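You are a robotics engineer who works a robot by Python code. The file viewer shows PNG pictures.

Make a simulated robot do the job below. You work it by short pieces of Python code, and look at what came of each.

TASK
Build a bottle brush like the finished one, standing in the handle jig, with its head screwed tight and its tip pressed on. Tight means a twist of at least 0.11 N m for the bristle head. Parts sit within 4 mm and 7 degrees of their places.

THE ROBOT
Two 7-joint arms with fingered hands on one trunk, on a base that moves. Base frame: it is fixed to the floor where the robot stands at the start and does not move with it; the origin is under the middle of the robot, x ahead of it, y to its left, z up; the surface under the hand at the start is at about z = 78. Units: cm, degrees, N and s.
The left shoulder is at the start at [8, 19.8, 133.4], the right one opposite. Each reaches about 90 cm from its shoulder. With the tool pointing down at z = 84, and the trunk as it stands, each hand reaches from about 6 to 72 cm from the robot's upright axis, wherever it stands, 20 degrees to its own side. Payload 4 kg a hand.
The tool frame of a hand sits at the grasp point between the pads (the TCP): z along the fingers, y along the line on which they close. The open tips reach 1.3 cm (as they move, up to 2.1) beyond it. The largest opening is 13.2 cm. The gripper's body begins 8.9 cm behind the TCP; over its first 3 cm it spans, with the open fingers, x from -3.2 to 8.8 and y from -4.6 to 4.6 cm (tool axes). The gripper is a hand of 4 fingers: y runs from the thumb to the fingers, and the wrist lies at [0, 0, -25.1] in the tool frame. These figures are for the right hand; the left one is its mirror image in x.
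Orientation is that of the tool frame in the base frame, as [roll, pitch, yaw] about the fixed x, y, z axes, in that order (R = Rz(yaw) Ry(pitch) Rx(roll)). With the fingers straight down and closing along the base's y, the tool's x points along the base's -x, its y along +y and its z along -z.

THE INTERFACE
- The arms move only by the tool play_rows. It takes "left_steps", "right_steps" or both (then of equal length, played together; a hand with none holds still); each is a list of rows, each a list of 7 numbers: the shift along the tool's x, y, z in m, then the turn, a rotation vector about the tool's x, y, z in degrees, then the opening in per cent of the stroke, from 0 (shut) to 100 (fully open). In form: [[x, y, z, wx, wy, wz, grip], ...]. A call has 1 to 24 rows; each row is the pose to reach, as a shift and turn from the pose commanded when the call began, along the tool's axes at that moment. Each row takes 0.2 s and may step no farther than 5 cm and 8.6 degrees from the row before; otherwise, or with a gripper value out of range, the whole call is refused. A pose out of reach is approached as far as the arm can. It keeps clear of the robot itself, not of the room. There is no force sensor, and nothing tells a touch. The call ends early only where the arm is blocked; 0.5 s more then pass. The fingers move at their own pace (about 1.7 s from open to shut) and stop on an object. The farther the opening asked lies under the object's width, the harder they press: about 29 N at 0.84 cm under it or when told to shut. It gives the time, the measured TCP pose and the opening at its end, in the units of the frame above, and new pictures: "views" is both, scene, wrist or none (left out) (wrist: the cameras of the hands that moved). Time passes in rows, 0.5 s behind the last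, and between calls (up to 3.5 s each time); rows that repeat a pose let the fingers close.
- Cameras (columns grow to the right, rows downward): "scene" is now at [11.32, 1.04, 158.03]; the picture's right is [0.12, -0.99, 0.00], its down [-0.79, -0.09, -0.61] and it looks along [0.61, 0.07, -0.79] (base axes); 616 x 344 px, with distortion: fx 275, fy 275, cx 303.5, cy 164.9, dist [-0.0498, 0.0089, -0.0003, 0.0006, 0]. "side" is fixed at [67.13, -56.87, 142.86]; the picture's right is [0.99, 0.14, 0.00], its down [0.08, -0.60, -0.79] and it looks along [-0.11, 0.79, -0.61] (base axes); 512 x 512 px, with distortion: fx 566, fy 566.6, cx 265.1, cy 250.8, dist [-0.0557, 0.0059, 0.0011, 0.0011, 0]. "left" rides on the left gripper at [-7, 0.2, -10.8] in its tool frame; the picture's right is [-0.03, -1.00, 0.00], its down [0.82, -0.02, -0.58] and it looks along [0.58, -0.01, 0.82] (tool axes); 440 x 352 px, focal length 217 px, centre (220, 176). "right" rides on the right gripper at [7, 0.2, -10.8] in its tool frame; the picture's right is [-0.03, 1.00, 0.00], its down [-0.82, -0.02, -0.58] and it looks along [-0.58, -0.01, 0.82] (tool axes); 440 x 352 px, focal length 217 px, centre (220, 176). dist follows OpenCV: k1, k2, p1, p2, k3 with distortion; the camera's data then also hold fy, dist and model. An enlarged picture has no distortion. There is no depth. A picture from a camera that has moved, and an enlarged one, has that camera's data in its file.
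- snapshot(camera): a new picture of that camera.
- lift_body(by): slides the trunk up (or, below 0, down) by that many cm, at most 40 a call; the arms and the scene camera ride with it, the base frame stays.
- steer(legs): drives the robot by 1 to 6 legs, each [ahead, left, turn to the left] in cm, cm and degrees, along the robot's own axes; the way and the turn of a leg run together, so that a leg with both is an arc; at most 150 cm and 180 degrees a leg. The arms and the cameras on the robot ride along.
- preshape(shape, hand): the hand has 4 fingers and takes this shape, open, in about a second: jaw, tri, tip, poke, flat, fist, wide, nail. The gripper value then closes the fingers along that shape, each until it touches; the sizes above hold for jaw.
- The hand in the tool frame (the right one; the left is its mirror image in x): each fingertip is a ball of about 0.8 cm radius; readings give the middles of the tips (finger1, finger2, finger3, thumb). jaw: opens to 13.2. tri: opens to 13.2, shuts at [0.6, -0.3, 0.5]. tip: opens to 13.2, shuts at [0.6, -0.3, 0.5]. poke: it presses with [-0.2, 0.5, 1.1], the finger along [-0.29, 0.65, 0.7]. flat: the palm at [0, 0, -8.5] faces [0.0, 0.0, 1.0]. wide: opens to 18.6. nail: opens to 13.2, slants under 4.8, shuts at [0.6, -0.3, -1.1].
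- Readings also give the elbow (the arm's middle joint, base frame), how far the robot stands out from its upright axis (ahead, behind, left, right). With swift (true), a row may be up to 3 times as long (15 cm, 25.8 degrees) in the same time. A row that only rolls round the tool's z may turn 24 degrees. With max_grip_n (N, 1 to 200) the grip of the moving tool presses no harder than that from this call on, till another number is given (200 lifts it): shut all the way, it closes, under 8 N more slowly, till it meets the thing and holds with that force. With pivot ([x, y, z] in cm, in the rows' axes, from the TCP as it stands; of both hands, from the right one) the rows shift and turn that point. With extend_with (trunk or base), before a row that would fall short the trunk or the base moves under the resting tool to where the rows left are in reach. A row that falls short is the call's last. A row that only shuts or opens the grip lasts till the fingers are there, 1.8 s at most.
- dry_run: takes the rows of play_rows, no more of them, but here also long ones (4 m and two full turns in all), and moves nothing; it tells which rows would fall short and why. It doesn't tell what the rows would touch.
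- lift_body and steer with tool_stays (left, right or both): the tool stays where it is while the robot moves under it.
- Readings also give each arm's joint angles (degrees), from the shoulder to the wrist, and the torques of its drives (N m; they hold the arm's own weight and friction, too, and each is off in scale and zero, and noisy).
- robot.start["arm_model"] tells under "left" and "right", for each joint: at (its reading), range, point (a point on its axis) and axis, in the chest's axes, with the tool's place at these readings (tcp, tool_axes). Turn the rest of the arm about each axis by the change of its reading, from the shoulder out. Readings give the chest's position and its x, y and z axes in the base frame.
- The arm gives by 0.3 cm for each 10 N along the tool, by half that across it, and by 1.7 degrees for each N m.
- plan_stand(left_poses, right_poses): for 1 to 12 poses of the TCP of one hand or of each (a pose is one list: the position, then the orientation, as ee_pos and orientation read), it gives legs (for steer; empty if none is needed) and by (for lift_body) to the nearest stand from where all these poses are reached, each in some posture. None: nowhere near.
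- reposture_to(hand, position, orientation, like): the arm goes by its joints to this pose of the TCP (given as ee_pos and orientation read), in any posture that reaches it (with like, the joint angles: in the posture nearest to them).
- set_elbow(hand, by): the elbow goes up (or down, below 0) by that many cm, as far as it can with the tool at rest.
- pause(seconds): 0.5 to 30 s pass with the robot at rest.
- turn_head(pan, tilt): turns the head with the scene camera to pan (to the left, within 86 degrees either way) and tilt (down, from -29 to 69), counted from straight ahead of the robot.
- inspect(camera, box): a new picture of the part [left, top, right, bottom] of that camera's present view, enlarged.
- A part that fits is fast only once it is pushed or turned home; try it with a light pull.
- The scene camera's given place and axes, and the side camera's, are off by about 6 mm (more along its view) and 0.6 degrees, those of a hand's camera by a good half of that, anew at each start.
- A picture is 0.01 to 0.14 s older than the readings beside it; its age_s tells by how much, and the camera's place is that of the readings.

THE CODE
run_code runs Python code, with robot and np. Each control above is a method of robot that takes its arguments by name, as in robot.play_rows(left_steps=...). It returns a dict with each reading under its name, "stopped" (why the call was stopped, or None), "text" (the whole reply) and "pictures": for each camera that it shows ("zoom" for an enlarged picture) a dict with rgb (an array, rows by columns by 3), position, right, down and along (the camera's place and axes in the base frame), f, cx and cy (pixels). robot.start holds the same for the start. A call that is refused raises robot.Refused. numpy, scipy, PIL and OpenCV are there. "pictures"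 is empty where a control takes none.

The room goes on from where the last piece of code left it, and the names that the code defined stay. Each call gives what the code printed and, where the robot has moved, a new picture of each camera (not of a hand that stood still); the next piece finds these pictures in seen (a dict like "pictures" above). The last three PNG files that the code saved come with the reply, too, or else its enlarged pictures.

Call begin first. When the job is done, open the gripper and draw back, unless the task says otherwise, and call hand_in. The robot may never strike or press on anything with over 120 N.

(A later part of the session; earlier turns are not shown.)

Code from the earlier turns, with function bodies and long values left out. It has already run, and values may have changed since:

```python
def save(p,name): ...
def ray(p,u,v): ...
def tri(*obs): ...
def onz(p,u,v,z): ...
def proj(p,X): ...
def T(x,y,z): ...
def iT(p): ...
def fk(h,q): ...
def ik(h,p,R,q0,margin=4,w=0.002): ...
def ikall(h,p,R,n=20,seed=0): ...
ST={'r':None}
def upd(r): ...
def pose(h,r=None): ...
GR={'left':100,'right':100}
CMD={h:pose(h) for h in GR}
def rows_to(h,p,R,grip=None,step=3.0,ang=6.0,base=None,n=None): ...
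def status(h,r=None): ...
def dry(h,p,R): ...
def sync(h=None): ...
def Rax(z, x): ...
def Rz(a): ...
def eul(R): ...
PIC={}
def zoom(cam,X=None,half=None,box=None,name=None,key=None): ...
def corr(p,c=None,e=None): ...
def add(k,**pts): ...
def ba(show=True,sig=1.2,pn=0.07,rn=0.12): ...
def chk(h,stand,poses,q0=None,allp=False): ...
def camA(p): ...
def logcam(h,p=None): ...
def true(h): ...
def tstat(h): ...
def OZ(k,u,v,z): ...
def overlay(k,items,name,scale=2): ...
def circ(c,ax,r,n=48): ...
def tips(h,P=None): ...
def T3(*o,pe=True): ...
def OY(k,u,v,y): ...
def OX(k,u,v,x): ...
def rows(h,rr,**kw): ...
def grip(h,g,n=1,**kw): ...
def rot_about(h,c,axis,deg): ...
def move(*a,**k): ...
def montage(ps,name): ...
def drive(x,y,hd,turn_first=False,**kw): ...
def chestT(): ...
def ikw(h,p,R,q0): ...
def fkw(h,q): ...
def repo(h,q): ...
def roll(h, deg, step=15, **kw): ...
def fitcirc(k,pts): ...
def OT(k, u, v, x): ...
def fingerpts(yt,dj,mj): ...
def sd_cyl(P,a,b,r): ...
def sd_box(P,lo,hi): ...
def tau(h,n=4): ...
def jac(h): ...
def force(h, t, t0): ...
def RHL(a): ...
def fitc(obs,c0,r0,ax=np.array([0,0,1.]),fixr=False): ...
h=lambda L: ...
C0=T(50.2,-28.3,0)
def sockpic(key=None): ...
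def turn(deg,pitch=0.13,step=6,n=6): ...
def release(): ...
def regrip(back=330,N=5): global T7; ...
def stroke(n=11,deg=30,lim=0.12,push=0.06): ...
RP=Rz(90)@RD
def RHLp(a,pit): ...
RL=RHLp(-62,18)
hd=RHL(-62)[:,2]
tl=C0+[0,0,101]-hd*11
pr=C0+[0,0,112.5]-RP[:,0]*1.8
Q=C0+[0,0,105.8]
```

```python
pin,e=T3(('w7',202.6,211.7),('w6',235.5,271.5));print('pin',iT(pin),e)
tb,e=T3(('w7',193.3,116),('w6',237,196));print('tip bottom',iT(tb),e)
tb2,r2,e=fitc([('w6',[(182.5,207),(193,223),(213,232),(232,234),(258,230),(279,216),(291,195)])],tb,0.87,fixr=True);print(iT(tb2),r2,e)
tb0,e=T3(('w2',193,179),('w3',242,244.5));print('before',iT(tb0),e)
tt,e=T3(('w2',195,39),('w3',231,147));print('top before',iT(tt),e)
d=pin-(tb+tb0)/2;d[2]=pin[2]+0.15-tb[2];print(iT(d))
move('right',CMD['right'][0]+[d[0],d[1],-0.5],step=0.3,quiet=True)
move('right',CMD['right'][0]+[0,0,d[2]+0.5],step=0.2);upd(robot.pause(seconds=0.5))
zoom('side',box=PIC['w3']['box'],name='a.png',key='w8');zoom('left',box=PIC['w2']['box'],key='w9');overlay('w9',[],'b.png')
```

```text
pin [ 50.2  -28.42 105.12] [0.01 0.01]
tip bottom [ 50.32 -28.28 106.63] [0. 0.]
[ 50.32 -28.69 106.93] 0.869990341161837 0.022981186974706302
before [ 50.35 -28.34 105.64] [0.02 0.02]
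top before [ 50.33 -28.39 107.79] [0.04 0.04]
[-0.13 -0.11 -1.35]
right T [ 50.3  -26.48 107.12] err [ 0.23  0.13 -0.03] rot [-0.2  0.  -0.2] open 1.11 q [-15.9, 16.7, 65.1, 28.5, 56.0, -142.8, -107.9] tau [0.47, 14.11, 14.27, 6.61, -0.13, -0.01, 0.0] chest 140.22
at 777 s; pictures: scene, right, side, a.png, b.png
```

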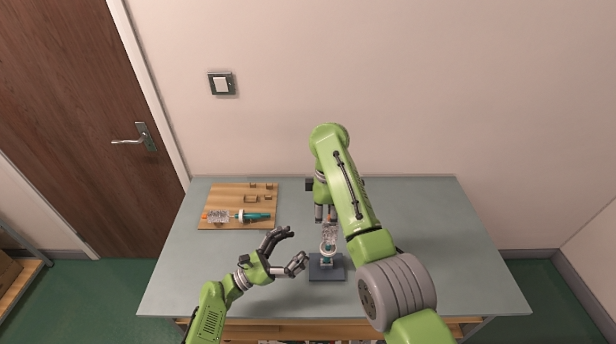

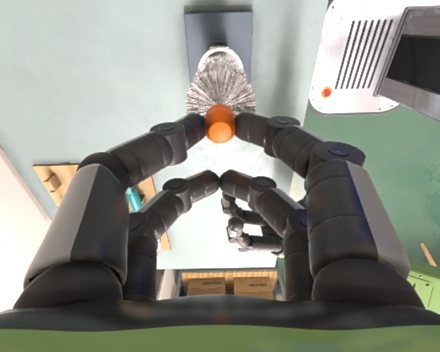

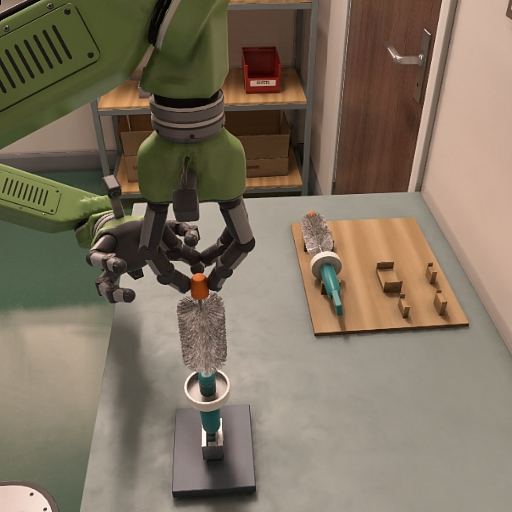

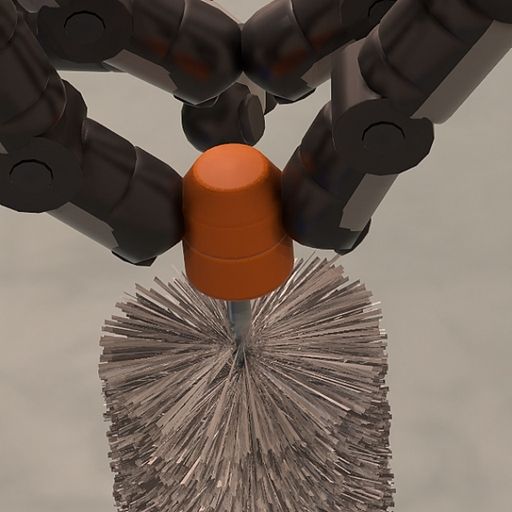

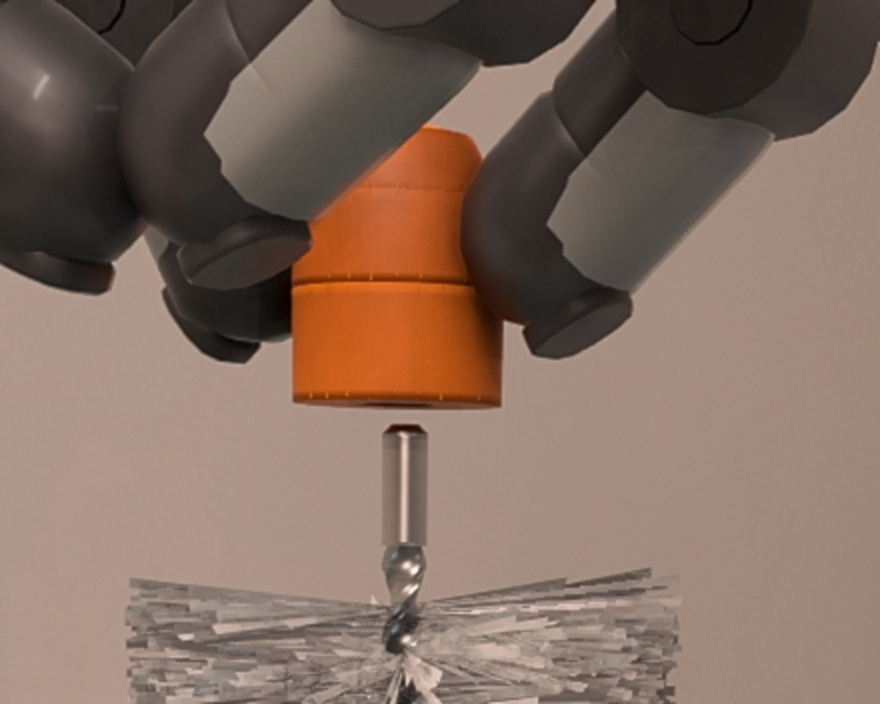

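```python
tb,e=T3(('w9',198.3,201.7),('w8',239,263.5));d=pin-tb;print(iT(d),e)
move('right',CMD['right'][0]+[d[0],d[1],0],quiet=True);t0=tau('right',6);zt0=CMD['right'][0][2]+d[2]
ims=[zoom('left',box=PIC['w2']['box'])]
for i in range(8):
    move('right',CMD['right'][0]+[0,0,-0.12],quiet=True);F=force('right',tau('right'),t0);print('depth %.2f'%(zt0-CMD['right'][0][2]),F,ST['r']['right_opening'])
    if i==2: ims.append(zoom('left',box=PIC['w2']['box']))
    if F[2]>2.0: break
ims.append(zoom('left',box=PIC['w2']['box'],key='w10'));montage(ims,'a.png');zoom('side',box=PIC['w3']['box'],name='b.png')
```

```text
[-0.07 -0.01 -0.16] [0.01 0.01]
depth -0.04 [-0.42 -0.06  0.45] 1.11
depth 0.08 [-0.17 -0.03  0.8 ] 1.12
depth 0.20 [-0.32 -0.09  1.77] 1.12
depth 0.32 [-0.63 -0.19  2.72] 1.07
at 787 s; pictures: scene, right, side, a.png, b.png
```

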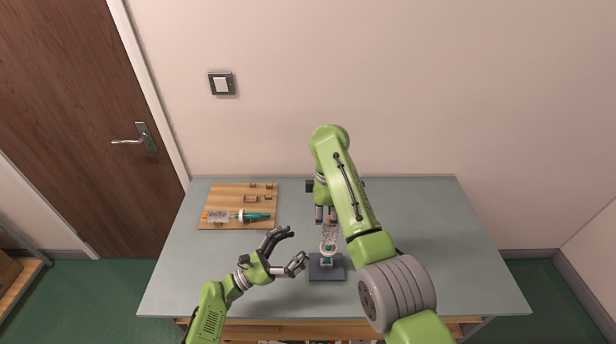

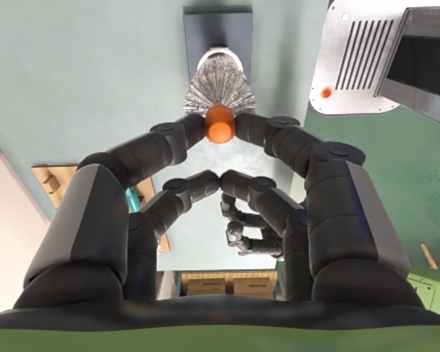

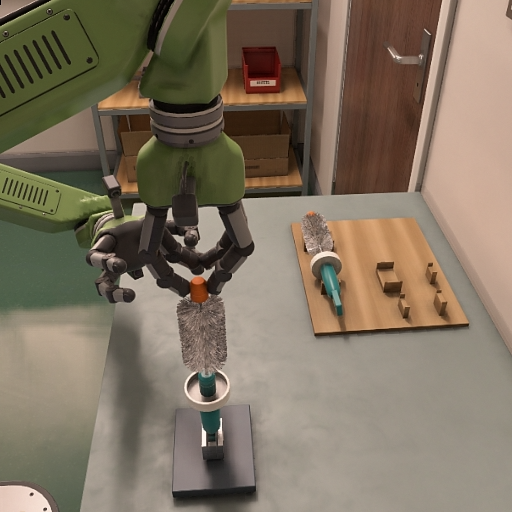

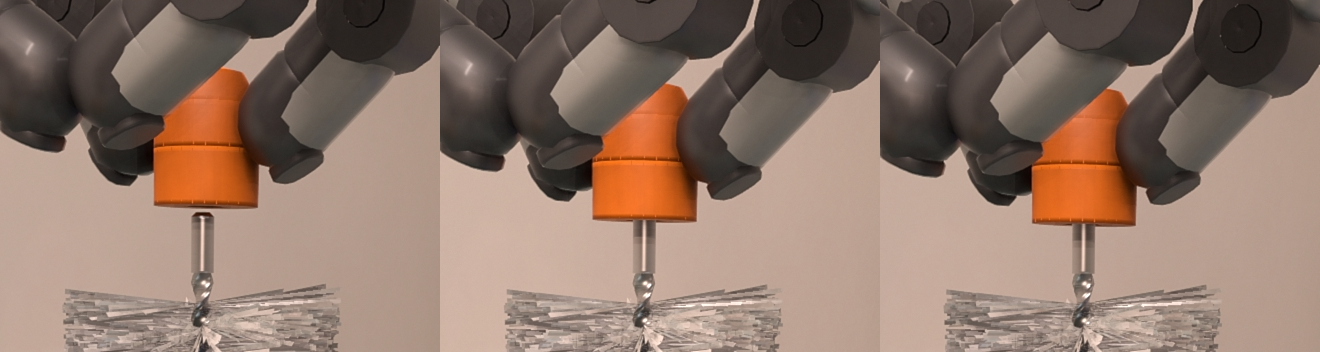

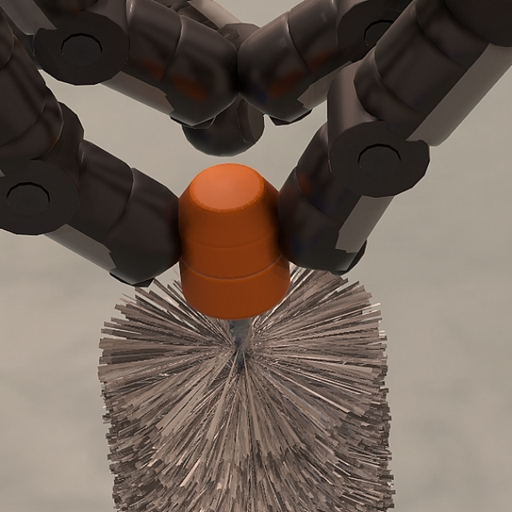

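```python
tb,e=T3(('w10',204,223.5),('w8',235.5,282.5));print('offset',iT(tb-pin),e)
def tipdepth(p):
    im=p['rgb'].astype(int);m=(im[...,0]-im[...,2]>75)&(im[...,0]>1.7*im[...,1])
    ys=[np.nonzero(m[:,x])[0].max() for x in list(range(165,185))+list(range(222,240)) if m[:,x].any()]
    return np.median(ys)
print(tipdepth(ims[-1]))
ims=[]
for i in range(4):
    move('right',CMD['right'][0]+[0,0,-0.1],quiet=True);F=force('right',tau('right'),t0);p=zoom('left',box=PIC['w2']['box']);ims.append(p)
    print('cmd depth %.2f'%(zt0-CMD['right'][0][2]),'seen %.2f'%((tipdepth(p)-211.5)/59.5),F,ST['r']['right_opening'])
    if F[2]>4.8: break
montage(ims[-3:],'a.png');zoom('side',box=PIC['w3']['box'],name='b.png');zoom('right',box=[165,85,275,173],name='c.png')
```

```text
offset [-0.01 -0.07 -0.18] [0.01 0.01]
222.0
cmd depth 0.42 seen 0.21 [-0.36 -0.3   3.35] 1.08
cmd depth 0.52 seen 0.24 [-0.38 -0.31  4.7 ] 1.12
cmd depth 0.62 seen 0.29 [-0.04 -0.38  5.1 ] 1.12
at 793 s; pictures: scene, side, a.png, b.png, c.png
```

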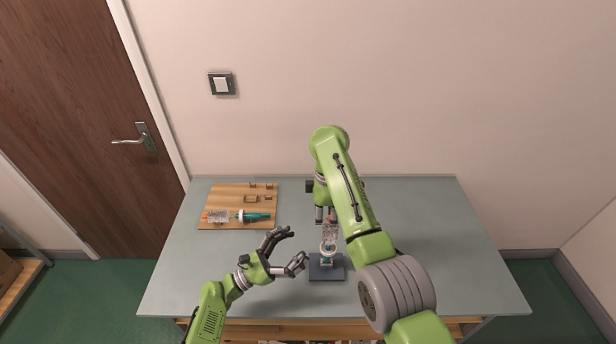

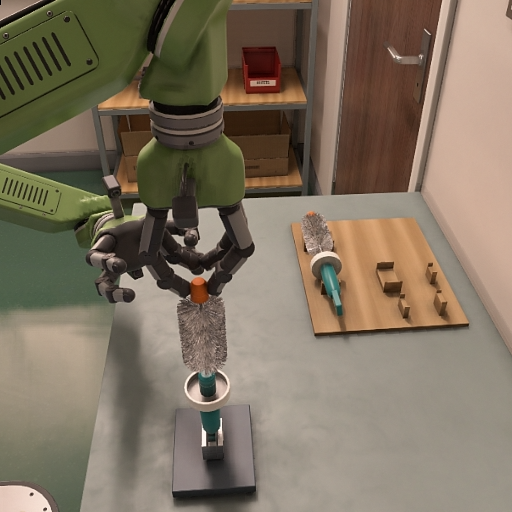

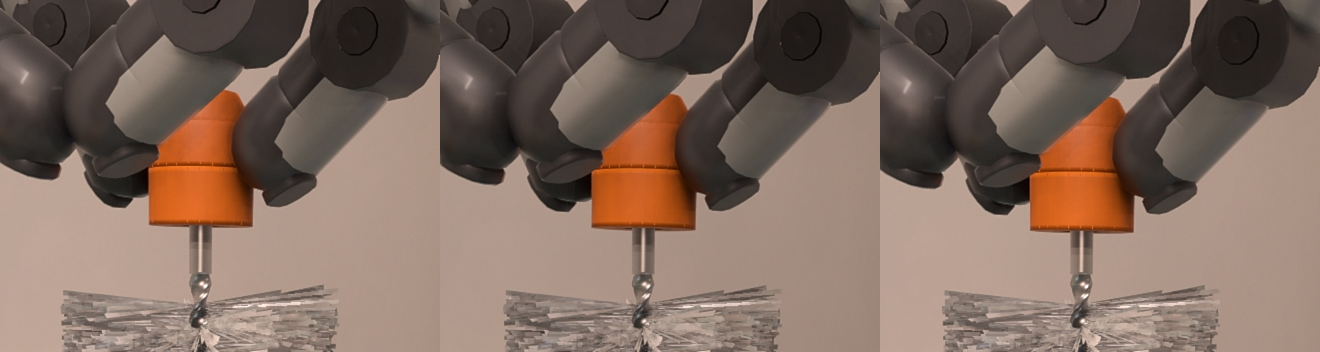

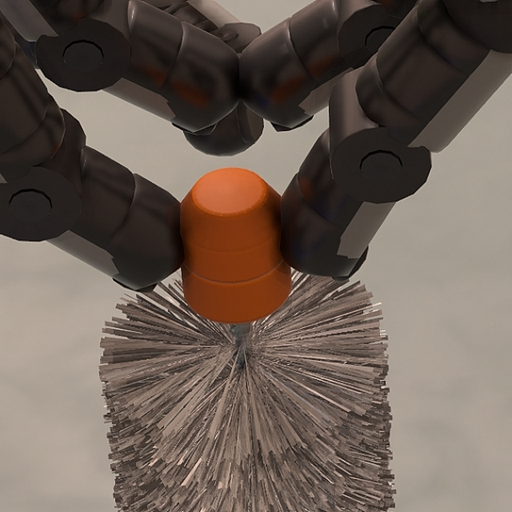

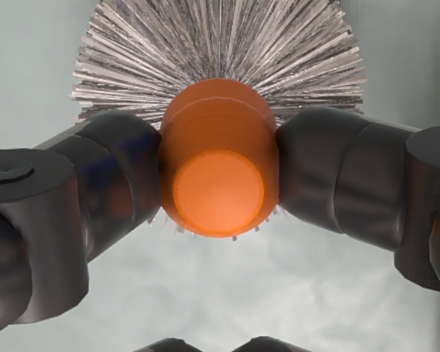

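```python
ims=[];last=0.29
for i in range(6):
    move('right',CMD['right'][0]+[0,0,-0.12],quiet=True);F=force('right',tau('right'),t0);p=zoom('left',box=PIC['w2']['box']);ims.append(p);dd=(tipdepth(p)-211.5)/59.5
    print('cmd depth %.2f'%(zt0-CMD['right'][0][2]),'seen %.2f'%dd,F,ST['r']['right_opening'],ST['r']['right_fingertips'][0],ST['r']['right_fingertips'][3])
    if F[2]>9 or dd<last+0.01: break
    last=dd
montage(ims[-3:],'a.png');zoom('side',box=PIC['w3']['box'],name='b.png');zoom('right',box=[165,85,275,173],name='c.png')
```

```text
cmd depth 0.74 seen 0.38 [-0.57 -0.49  6.24] 1.13 [1.77, 1.53, 0.49] [1.83, -1.31, 0.44]
cmd depth 0.86 seen 0.43 [-0.5  -0.61  7.08] 1.12 [1.77, 1.53, 0.49] [1.83, -1.31, 0.44]
cmd depth 0.98 seen 0.48 [-0.76 -0.57  8.22] 1.13 [1.77, 1.53, 0.49] [1.82, -1.39, 0.5]
cmd depth 1.10 seen 0.70 [-0.73 -0.53  6.32] 1.13 [1.77, 1.53, 0.49] [1.82, -1.39, 0.5]
cmd depth 1.22 seen 0.87 [-0.68 -0.48  6.37] 1.13 [1.77, 1.53, 0.49] [1.82, -1.39, 0.5]
cmd depth 1.34 seen 0.93 [-0.67 -0.59  6.57] 1.13 [1.77, 1.53, 0.49] [1.82, -1.39, 0.5]
at 805 s; pictures: scene, right, side, a.png, b.png, c.png
```

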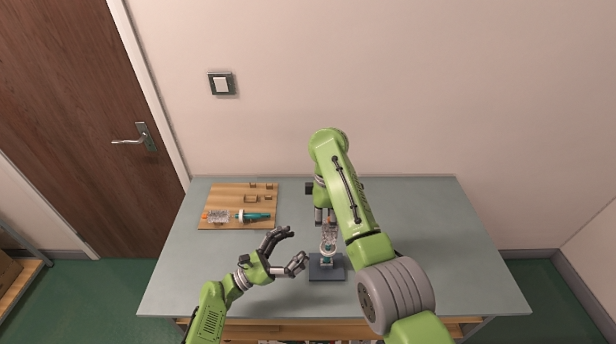

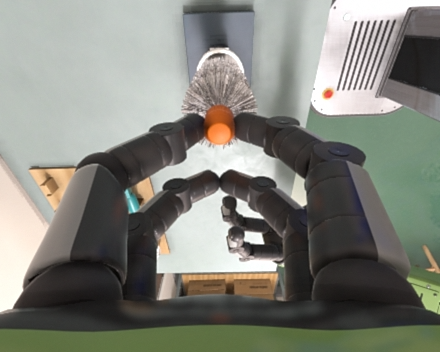

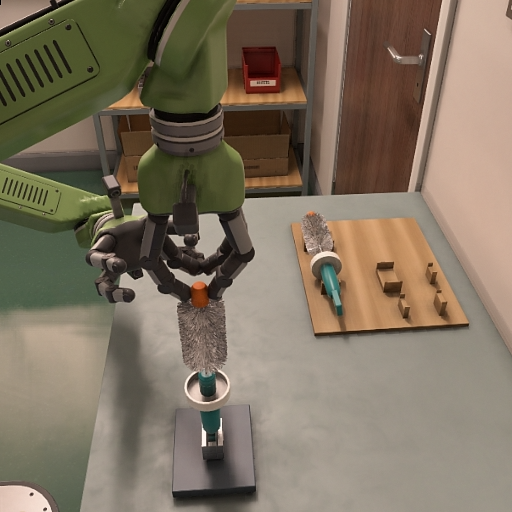

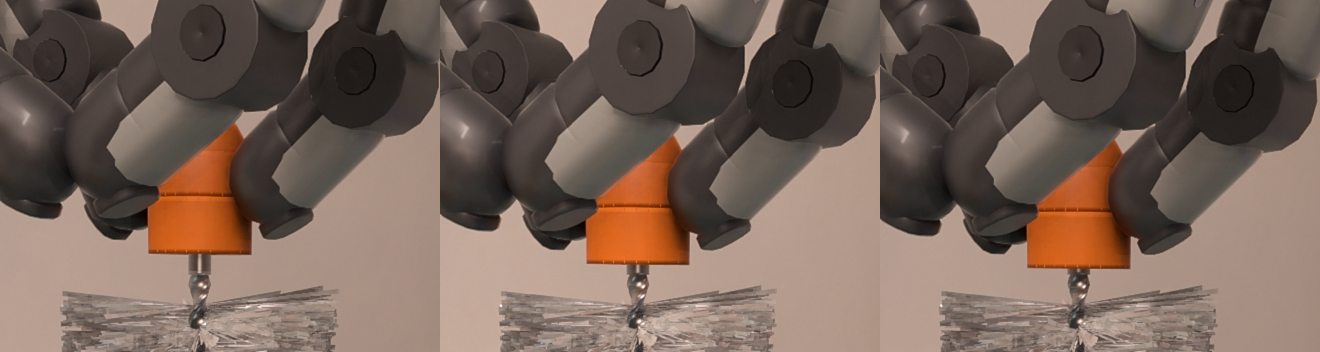

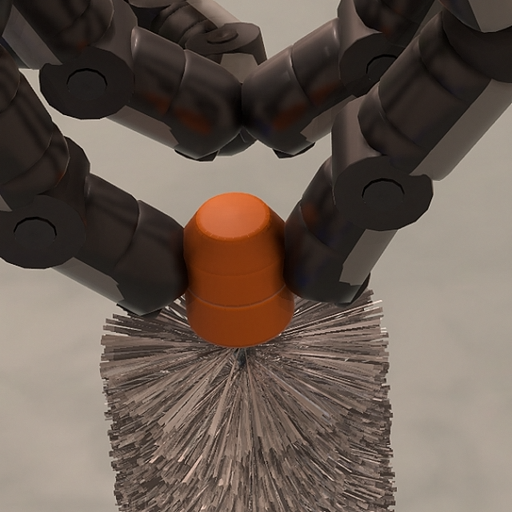

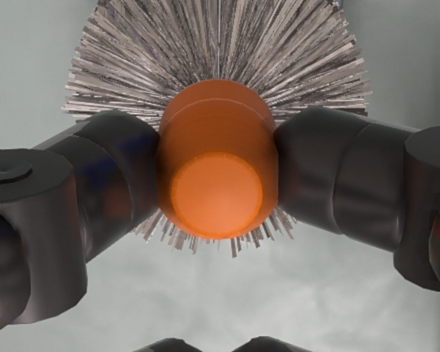

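```python
ims=[]
for i in range(5):
    move('right',CMD['right'][0]+[0,0,-0.09],quiet=True);F=force('right',tau('right'),t0);p=zoom('left',box=PIC['w2']['box']);ims.append(p);dd=(tipdepth(p)-211.5)/59.5
    print('cmd depth %.2f'%(zt0-CMD['right'][0][2]),'seen %.2f'%dd,F,ST['r']['right_opening'],ST['r']['right_fingertips'][0],ST['r']['right_fingertips'][3])
    if F[2]>11.5: break
montage(ims[-3:],'a.png');zoom('side',box=PIC['w3']['box'],name='b.png');zoom('right',box=[165,85,275,173],name='c.png')
```

```text
cmd depth 1.43 seen 0.95 [-0.09 -0.42  7.03] 1.13 [1.77, 1.53, 0.49] [1.82, -1.39, 0.5]
cmd depth 1.52 seen 0.97 [-0.66 -0.58  8.45] 1.2 [1.77, 1.53, 0.49] [1.75, -1.31, 0.46]
cmd depth 1.61 seen 0.93 [ 0.36 -0.16  2.39] 1.15 [1.77, 1.53, 0.49] [1.73, -1.2, 0.44]
cmd depth 1.70 seen 0.93 [-0.17 -0.28  3.89] 1.15 [1.77, 1.4, 0.5] [1.73, -1.2, 0.44]
cmd depth 1.79 seen 0.93 [-0.05 -0.22  3.78] 1.15 [1.77, 1.4, 0.5] [1.73, -1.2, 0.44]
at 815 s; pictures: scene, right, side, a.png, b.png, c.png
```

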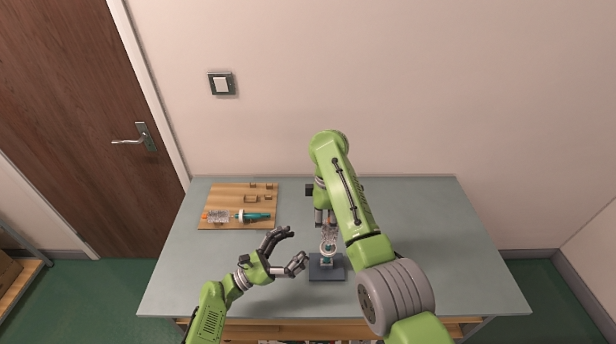

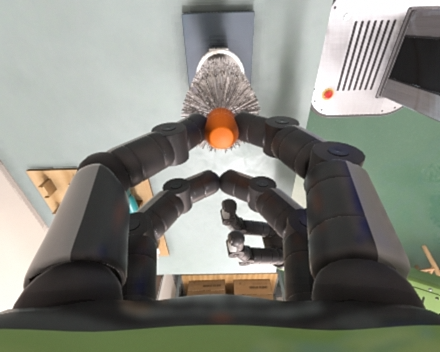

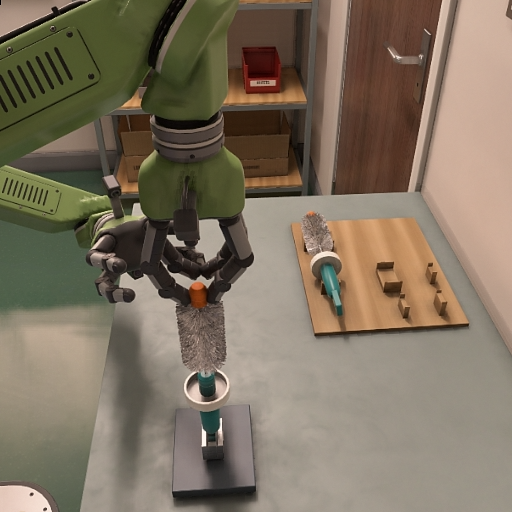

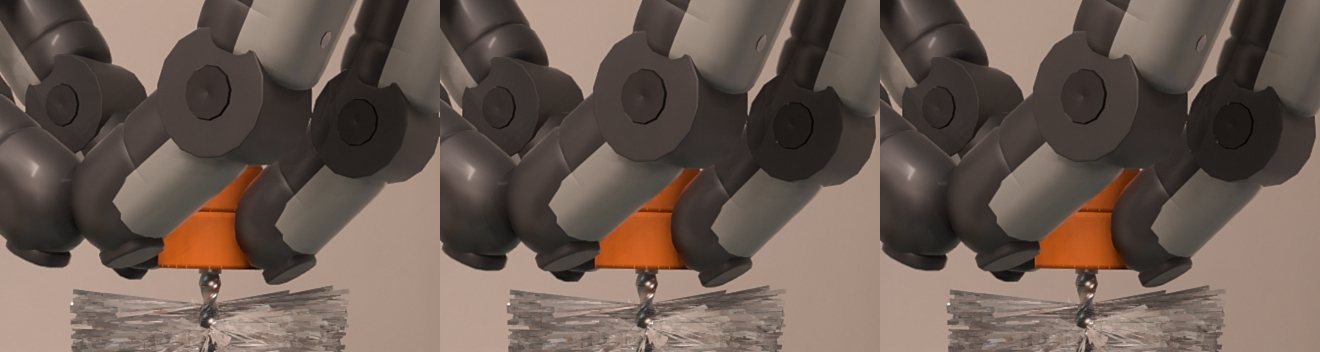

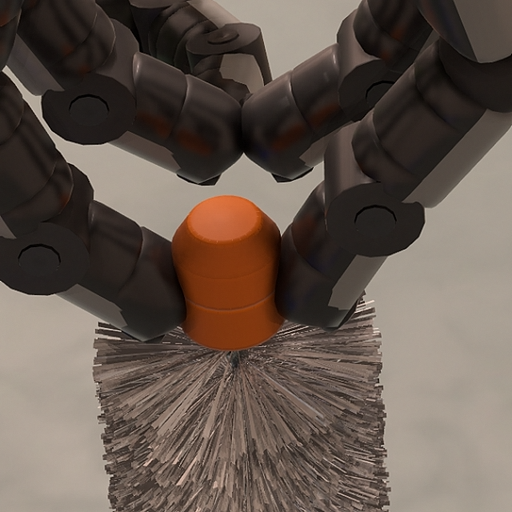

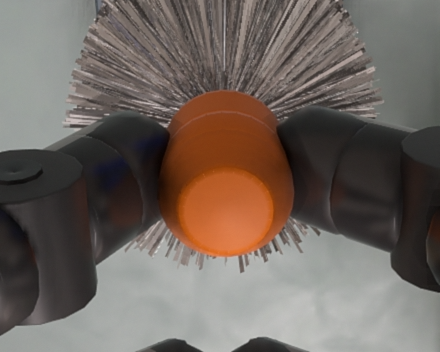

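```python
move('right',CMD['right'][0]+[0,0,0.12],quiet=True)
rows('right',[[0,0,0,0,0,0,g] for g in (12,16,21,25,25)]);GR['right']=25
move('right',CMD['right'][0]+[0,0,3.6],step=0.6)
a=zoom('left',box=PIC['w2']['box'],key='x1');print('seen %.2f'%((tipdepth(a)-211.5)/59.5))
zoom('side',box=PIC['w3']['box'],name='b.png',key='x2')
grip('right',0,4,max_grip_n=12);upd(robot.pause(seconds=1));print(ST['r']['right_fingertips'])
zoom('left',box=PIC['w2']['box'],key='x3');overlay('x1',[],'a.png');save(PIC['x3'],'c.png')
```

```text
right T [ 50.03 -26.59 108.91] err [ 0.03  0.04 -0.01] rot [-0.1  0.  -0.2] open 3.29 q [-15.9, 17.0, 68.4, 26.0, 57.8, -145.2, -106.0] tau [-0.06, 15.22, 14.03, 6.12, -0.01, -0.12, 0.03] chest 140.1 
seen 0.93
[[1.8, 0.65, 0.51], [-1.76, 0.49, 0.54], [-1.88, -0.47, 0.45], [1.81, -0.41, 0.49]]
at 822 s; pictures: scene, right, side, b.png, a.png, c.png
```

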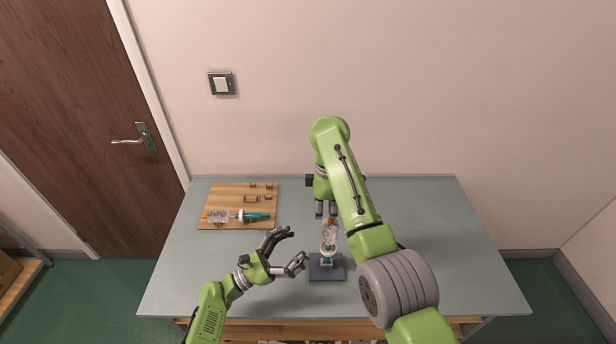

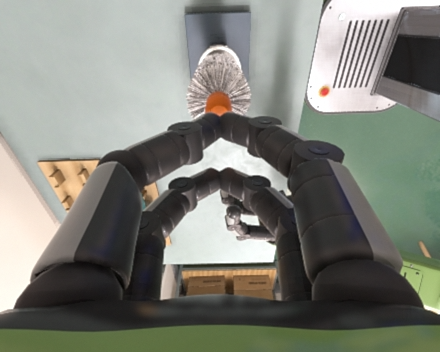

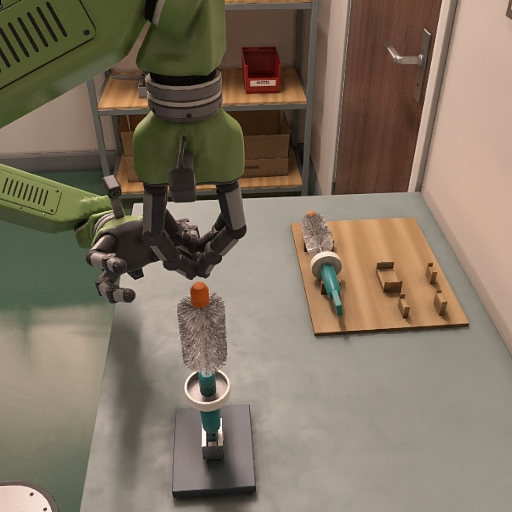

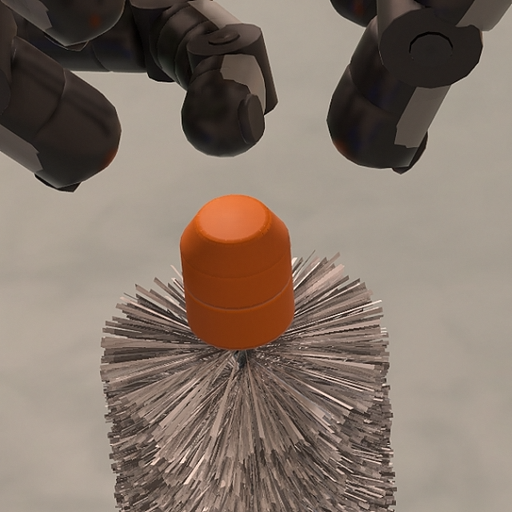

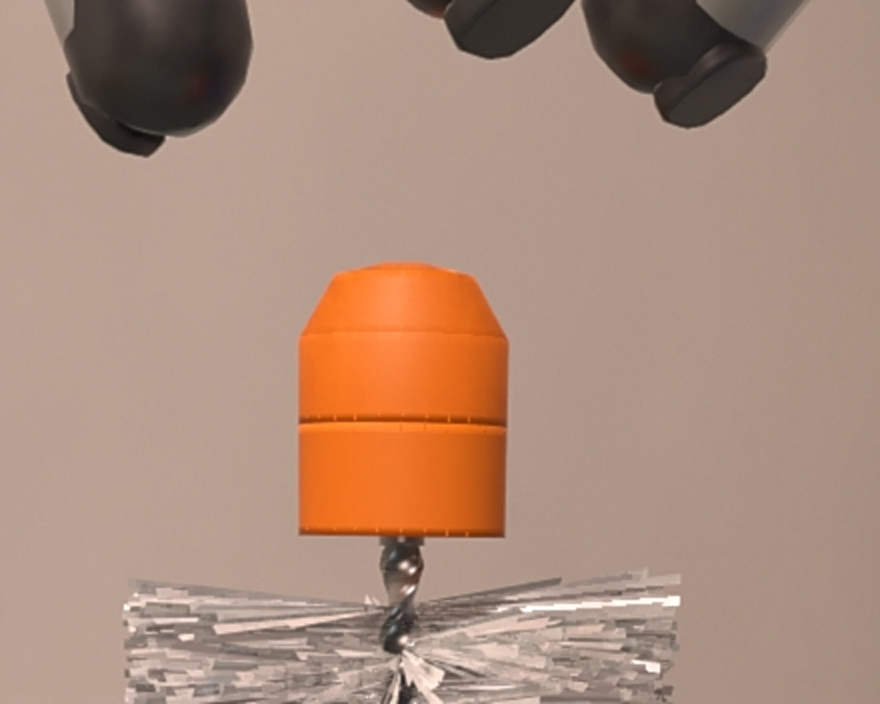

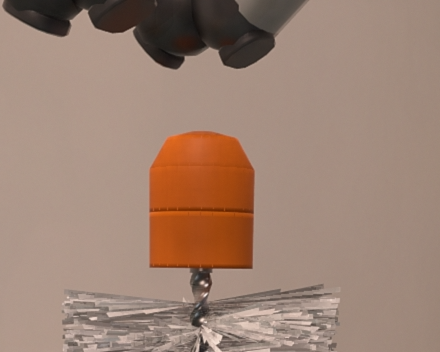

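```python
move('right',CMD['right'][0]+T(0.08,0,-0.9),step=0.3,quiet=True);t0=tau('right',6);ims=[]
for i in range(12):
    move('right',CMD['right'][0]+[0,0,-0.13],quiet=True);F=force('right',tau('right',3),t0);p=zoom('left',box=PIC['w2']['box']);ims.append(p);dd=(tipdepth(p)-211.5)/59.5
    print('z %.2f'%CMD['right'][0][2],'seen %.2f'%dd,F,ST['r']['right_fingertips'][0],ST['r']['right_fingertips'][3])
    if F[2]>14 or np.hypot(F[0],F[1])>3: break
move('right',CMD['right'][0]+[0,0,2.2],step=0.3)
zoom('left',box=PIC['w2']['box'],key='x4');print('seen %.2f'%((tipdepth(PIC['x4'])-211.5)/59.5));overlay('x4',[],'b.png');montage(ims[-2:],'a.png')
```

```text
z 107.89 seen 0.92 [ 0.25  0.04 -0.39] [1.8, 0.65, 0.51] [1.81, -0.41, 0.49]
z 107.76 seen 0.92 [-0.26 -0.06  0.59] [1.8, 0.65, 0.51] [1.81, -0.41, 0.49]
z 107.63 seen 0.93 [-0.09 -0.25  2.79] [1.8, 0.65, 0.51] [1.81, -0.41, 0.49]
z 107.50 seen 0.99 [ 0.01 -0.39  4.93] [1.8, 0.65, 0.51] [1.82, -0.54, 0.6]
z 107.37 seen 1.00 [-0.37 -0.34  6.34] [1.8, 0.65, 0.51] [1.74, -0.51, 0.58]
z 107.24 seen 1.02 [-0.28 -0.57  8.97] [1.8, 0.65, 0.51] [1.8, -0.49, 0.42]
z 107.11 seen 1.03 [-0.73 -0.56 10.71] [1.8, 0.65, 0.51] [1.8, -0.49, 0.42]
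z 106.98 seen 1.05 [-0.78 -0.84 11.97] [1.8, 0.65, 0.51] [1.8, -0.49, 0.42]
z 106.85 seen 1.07 [-0.   -0.66 13.42] [1.8, 0.65, 0.51] [1.8, -0.49, 0.42]
right T [ 50.36 -26.52 107.71] err [0.28 0.1  0.99] rot [-0.6 -0.4 -0.1] open 0.01 q [-16.0, 17.3, 65.1, 28.0, 55.2, -142.6, -108.2] tau [0.07, 7.57, 6.0, 1.88, 0.18, 0.08, -0.03] chest 140.11 
Traceback (most recent call last):
  File "code107", line 4, in <module>
    move('right',CMD['right'][0]+[0,0,-0.13],quiet=True);F=force('right',tau('right',3),t0);p=zoom('left',box=PIC['w2']['box']);ims.append(p);dd=(tipdepth(p)-211.5)/59.5
    ~~~~^^^^^^^^^^^^^^^^^^^^^^^^^^^^^^^^^^^^^^^^^^^^^^^^
  File "code30", line 7, in move
    with contextlib.redirect_stdout(b): r=_move(*a,**k)
                                          ~~~~~^^^^^^^^
  File "code14", line 16, in move
    status(h,r); CMD[h]=pose(h,r); raise RuntimeError('short/stopped: '+str(r['stopped']))
                                   ^^^^^^^^^^^^^^^^^^^^^^^^^^^^^^^^^^^^^^^^^^^^^^^^^^^^^^^
RuntimeError: short/stopped: None
at 840 s; pictures: scene, right, side, 1371_zoom.png, 1375_zoom.png, 1379_zoom.png
```

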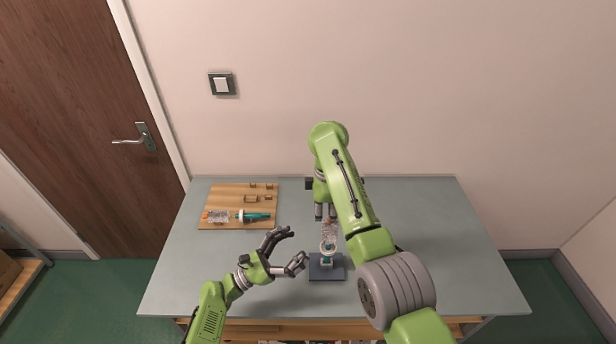

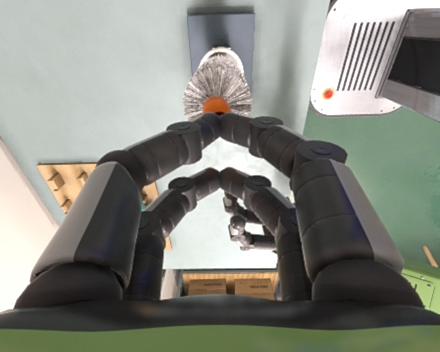

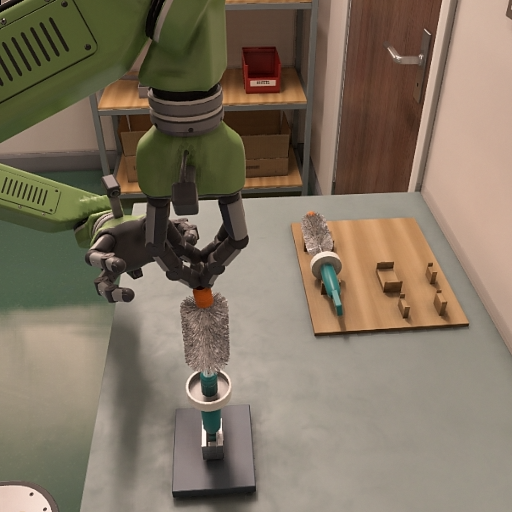

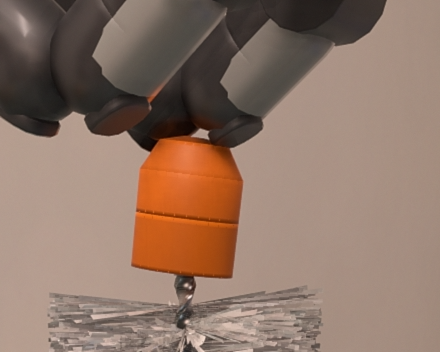

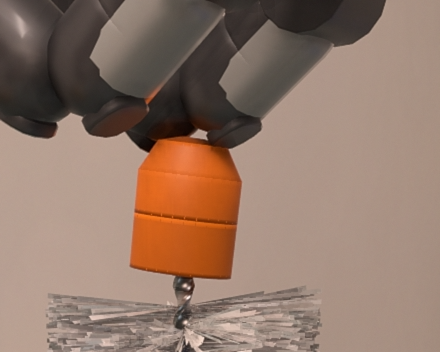

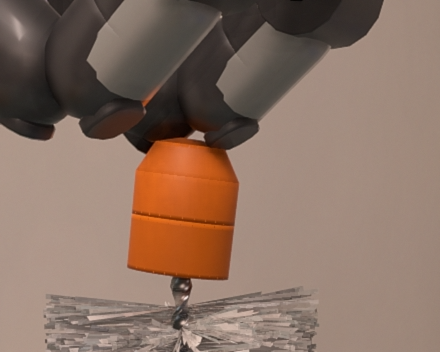

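```python
rows('right',[[0,0,-0.003*(i+1),0,0,0,0] for i in range(11)]);upd(robot.pause(seconds=1));sync('right');status('right')
zoom('left',box=PIC['w2']['box'],key='x4');print('seen %.2f'%((tipdepth(PIC['x4'])-211.5)/59.5));overlay('x4',[],'a.png')
zoom('side',box=PIC['w3']['box'],name='b.png',key='x5')
```

```text
right T [ 50.27 -26.55 109.97] err [0. 0. 0.] rot [0. 0. 0.] open 0.01 q [-15.8, 18.1, 69.8, 24.0, 58.7, -146.3, -105.2] tau [-0.14, 14.92, 13.93, 5.76, -0.07, -0.07, -0.03] chest 140.12 
seen 0.97
at 844 s; pictures: scene, right, side, a.png, b.png
```

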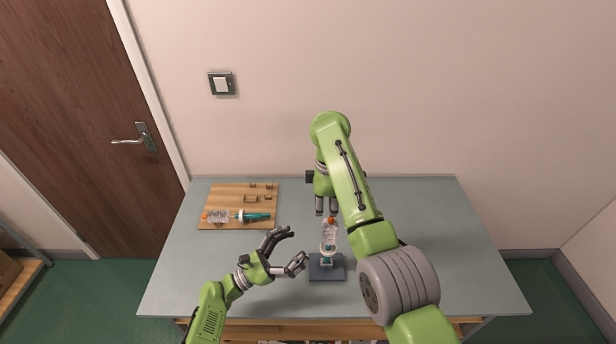

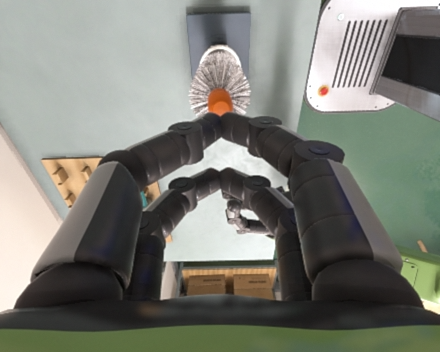

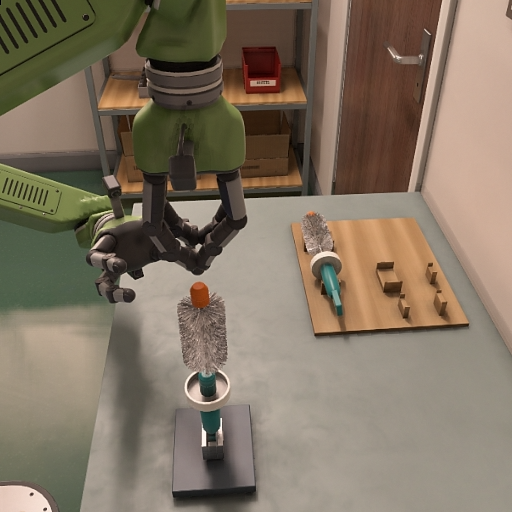

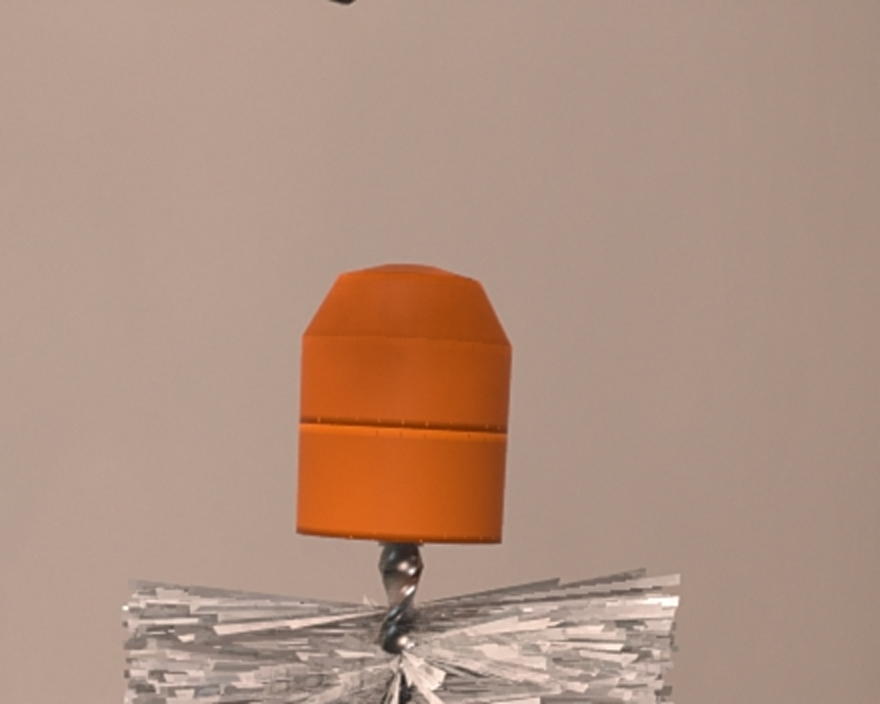

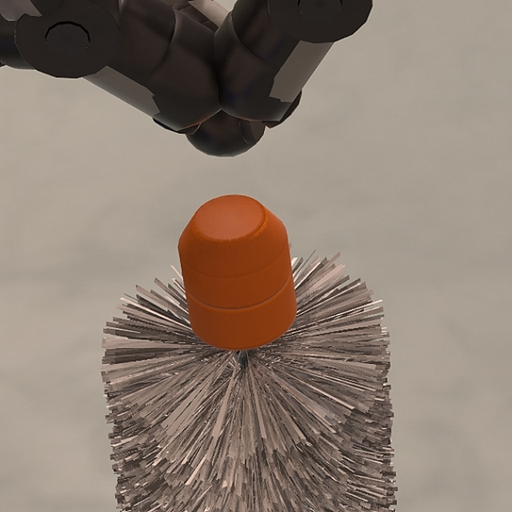

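```python
grip('right',25,5)
move('right',T(50.17,-26.56,106.0),RP,step=0.5);t0=tau('right',4)
a=zoom('right',box=[165,85,275,173])
grip('right',17,2,max_grip_n=6);grip('right',7,5,max_grip_n=6);upd(robot.pause(seconds=1));print(ST['r']['right_opening'],ST['r']['right_fingertips'],force('right',tau('right'),t0))
b=zoom('right',box=[165,85,275,173]);montage([a,b],'a.png')
l0=zoom('left',box=PIC['w2']['box']);g0=zoom('left',T(50.2,-28.3,86),55)
move('right',CMD['right'][0]+[0,0,0.35],step=0.07);print(force('right',tau('right'),t0))
l1=zoom('left',box=PIC['w2']['box']);g1=zoom('left',box=g0['box'])
montage([l0,l1],'b.png');montage([g0,g1],'c.png');print(tipdepth(l0),tipdepth(l1))
```

```text
right T [ 50.15 -26.6  106.06] err [-0.02 -0.04  0.06] rot [-0.3  0.2 -0.2] open 3.32 q [-15.8, 15.8, 64.5, 28.9, 54.4, -140.7, -109.5] tau [0.3, 14.18, 14.27, 6.51, -0.14, 0.02, -0.07] chest 140.12 
1.23 [[1.74, 1.46, 0.51], [-1.81, 0.71, 0.22], [-1.82, -0.66, 0.18], [1.76, -1.46, 0.49]] [ 0.38  0.09 -0.64]
right T [ 50.09 -26.66 106.36] err [-0.08 -0.1   0.01] rot [-0.1  0.2  0.4] open 1.23 q [-15.9, 15.9, 64.8, 28.7, 54.7, -141.1, -109.6] tau [-0.14, 14.72, 14.45, 6.63, -0.05, -0.17, 0.04] chest 140.12 
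[ 0.22  0.16 -0.74]
267.0 248.0
at 857 s; pictures: scene, right, side, a.png, b.png, c.png
```

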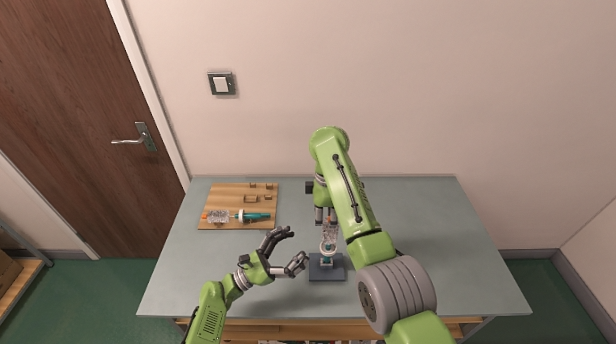

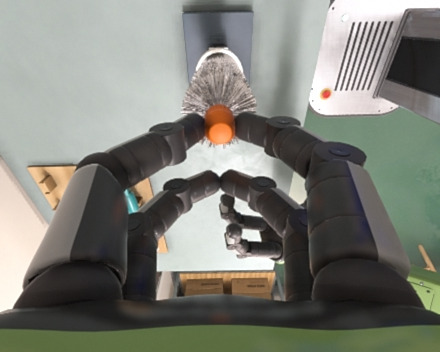

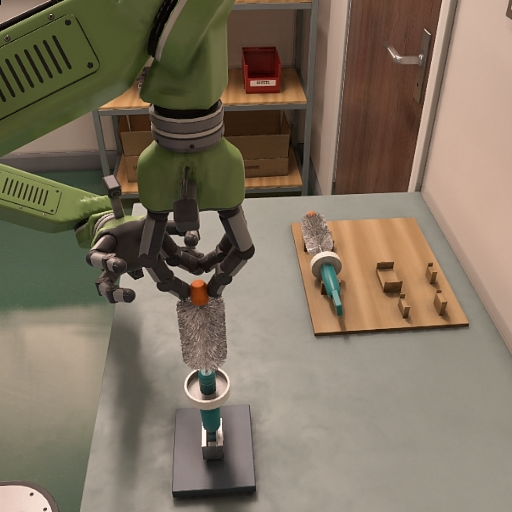

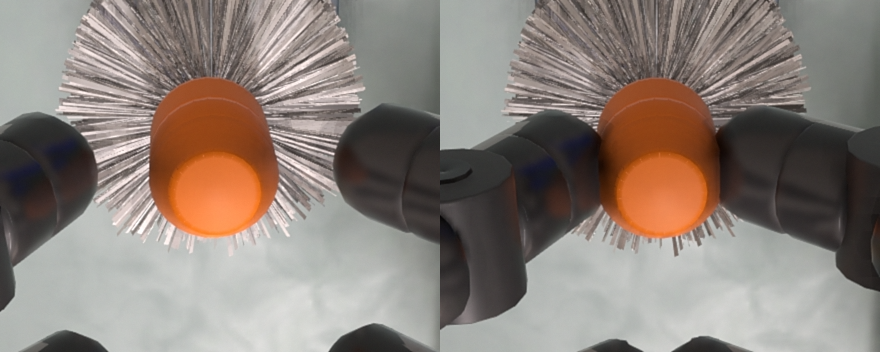

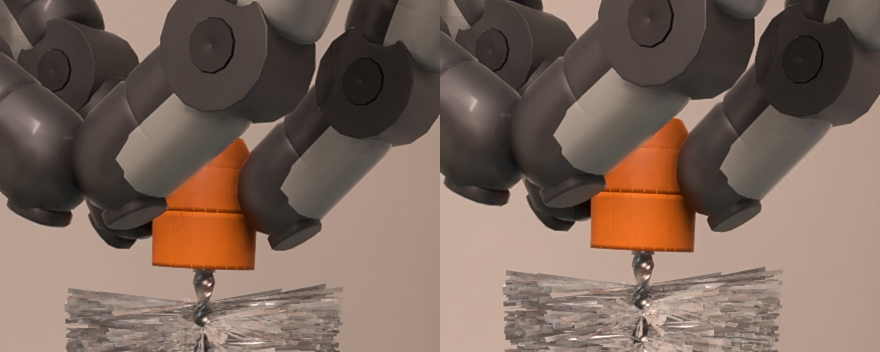

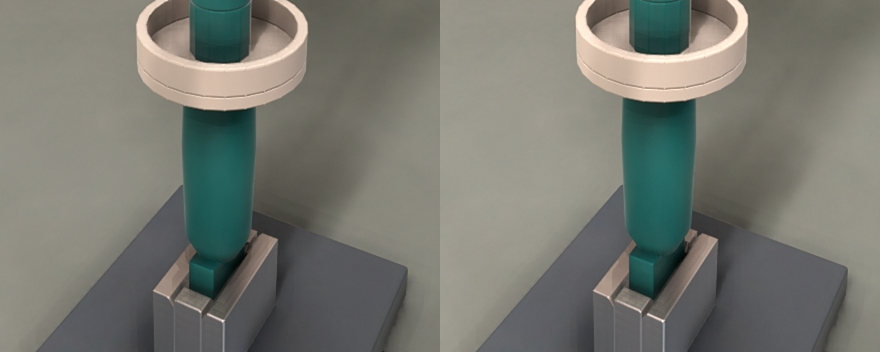

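```python
move('right',CMD['right'][0]+[0,0,-0.35],step=0.07,quiet=True)
for i in range(4):
    move('right',CMD['right'][0]+[0,0,-0.08],quiet=True);F=force('right',tau('right'),t0);print(F,tipdepth(zoom('left',box=PIC['w2']['box'])))
    if F[2]>2.5: break
move('right',CMD['right'][0]+[0,0,0.12],quiet=True)
rows('right',[[0,0,0,0,0,0,g] for g in (12,16,21,28,38,38)]);GR['right']=38
move('right',CMD['right'][0]+[0,0,4],step=0.6)
zoom('left',box=PIC['w2']['box'],key='x6');overlay('x6',[],'a.png');print(tipdepth(PIC['x6']))
zoom('left',box=g0['box'],name='b.png',key='x7');zoom('side',box=PIC['w3']['box'],name='c.png',key='x8')
```

```text
[0.3  0.07 0.91] 267.0
[ 0.25 -0.09  1.78] 268.0
[ 0.37 -0.02  3.17] 268.0
right T [ 50.06 -26.54 109.99] err [-0.11  0.02  0.11] rot [-0.1  0.2  0.4] open 5.05 q [-15.9, 17.8, 70.5, 23.6, 58.6, -146.2, -105.8] tau [0.44, 14.31, 13.92, 6.01, 0.01, -0.16, -0.02] chest 140.12 
267.0
at 869 s; pictures: scene, right, side, a.png, b.png, c.png
```

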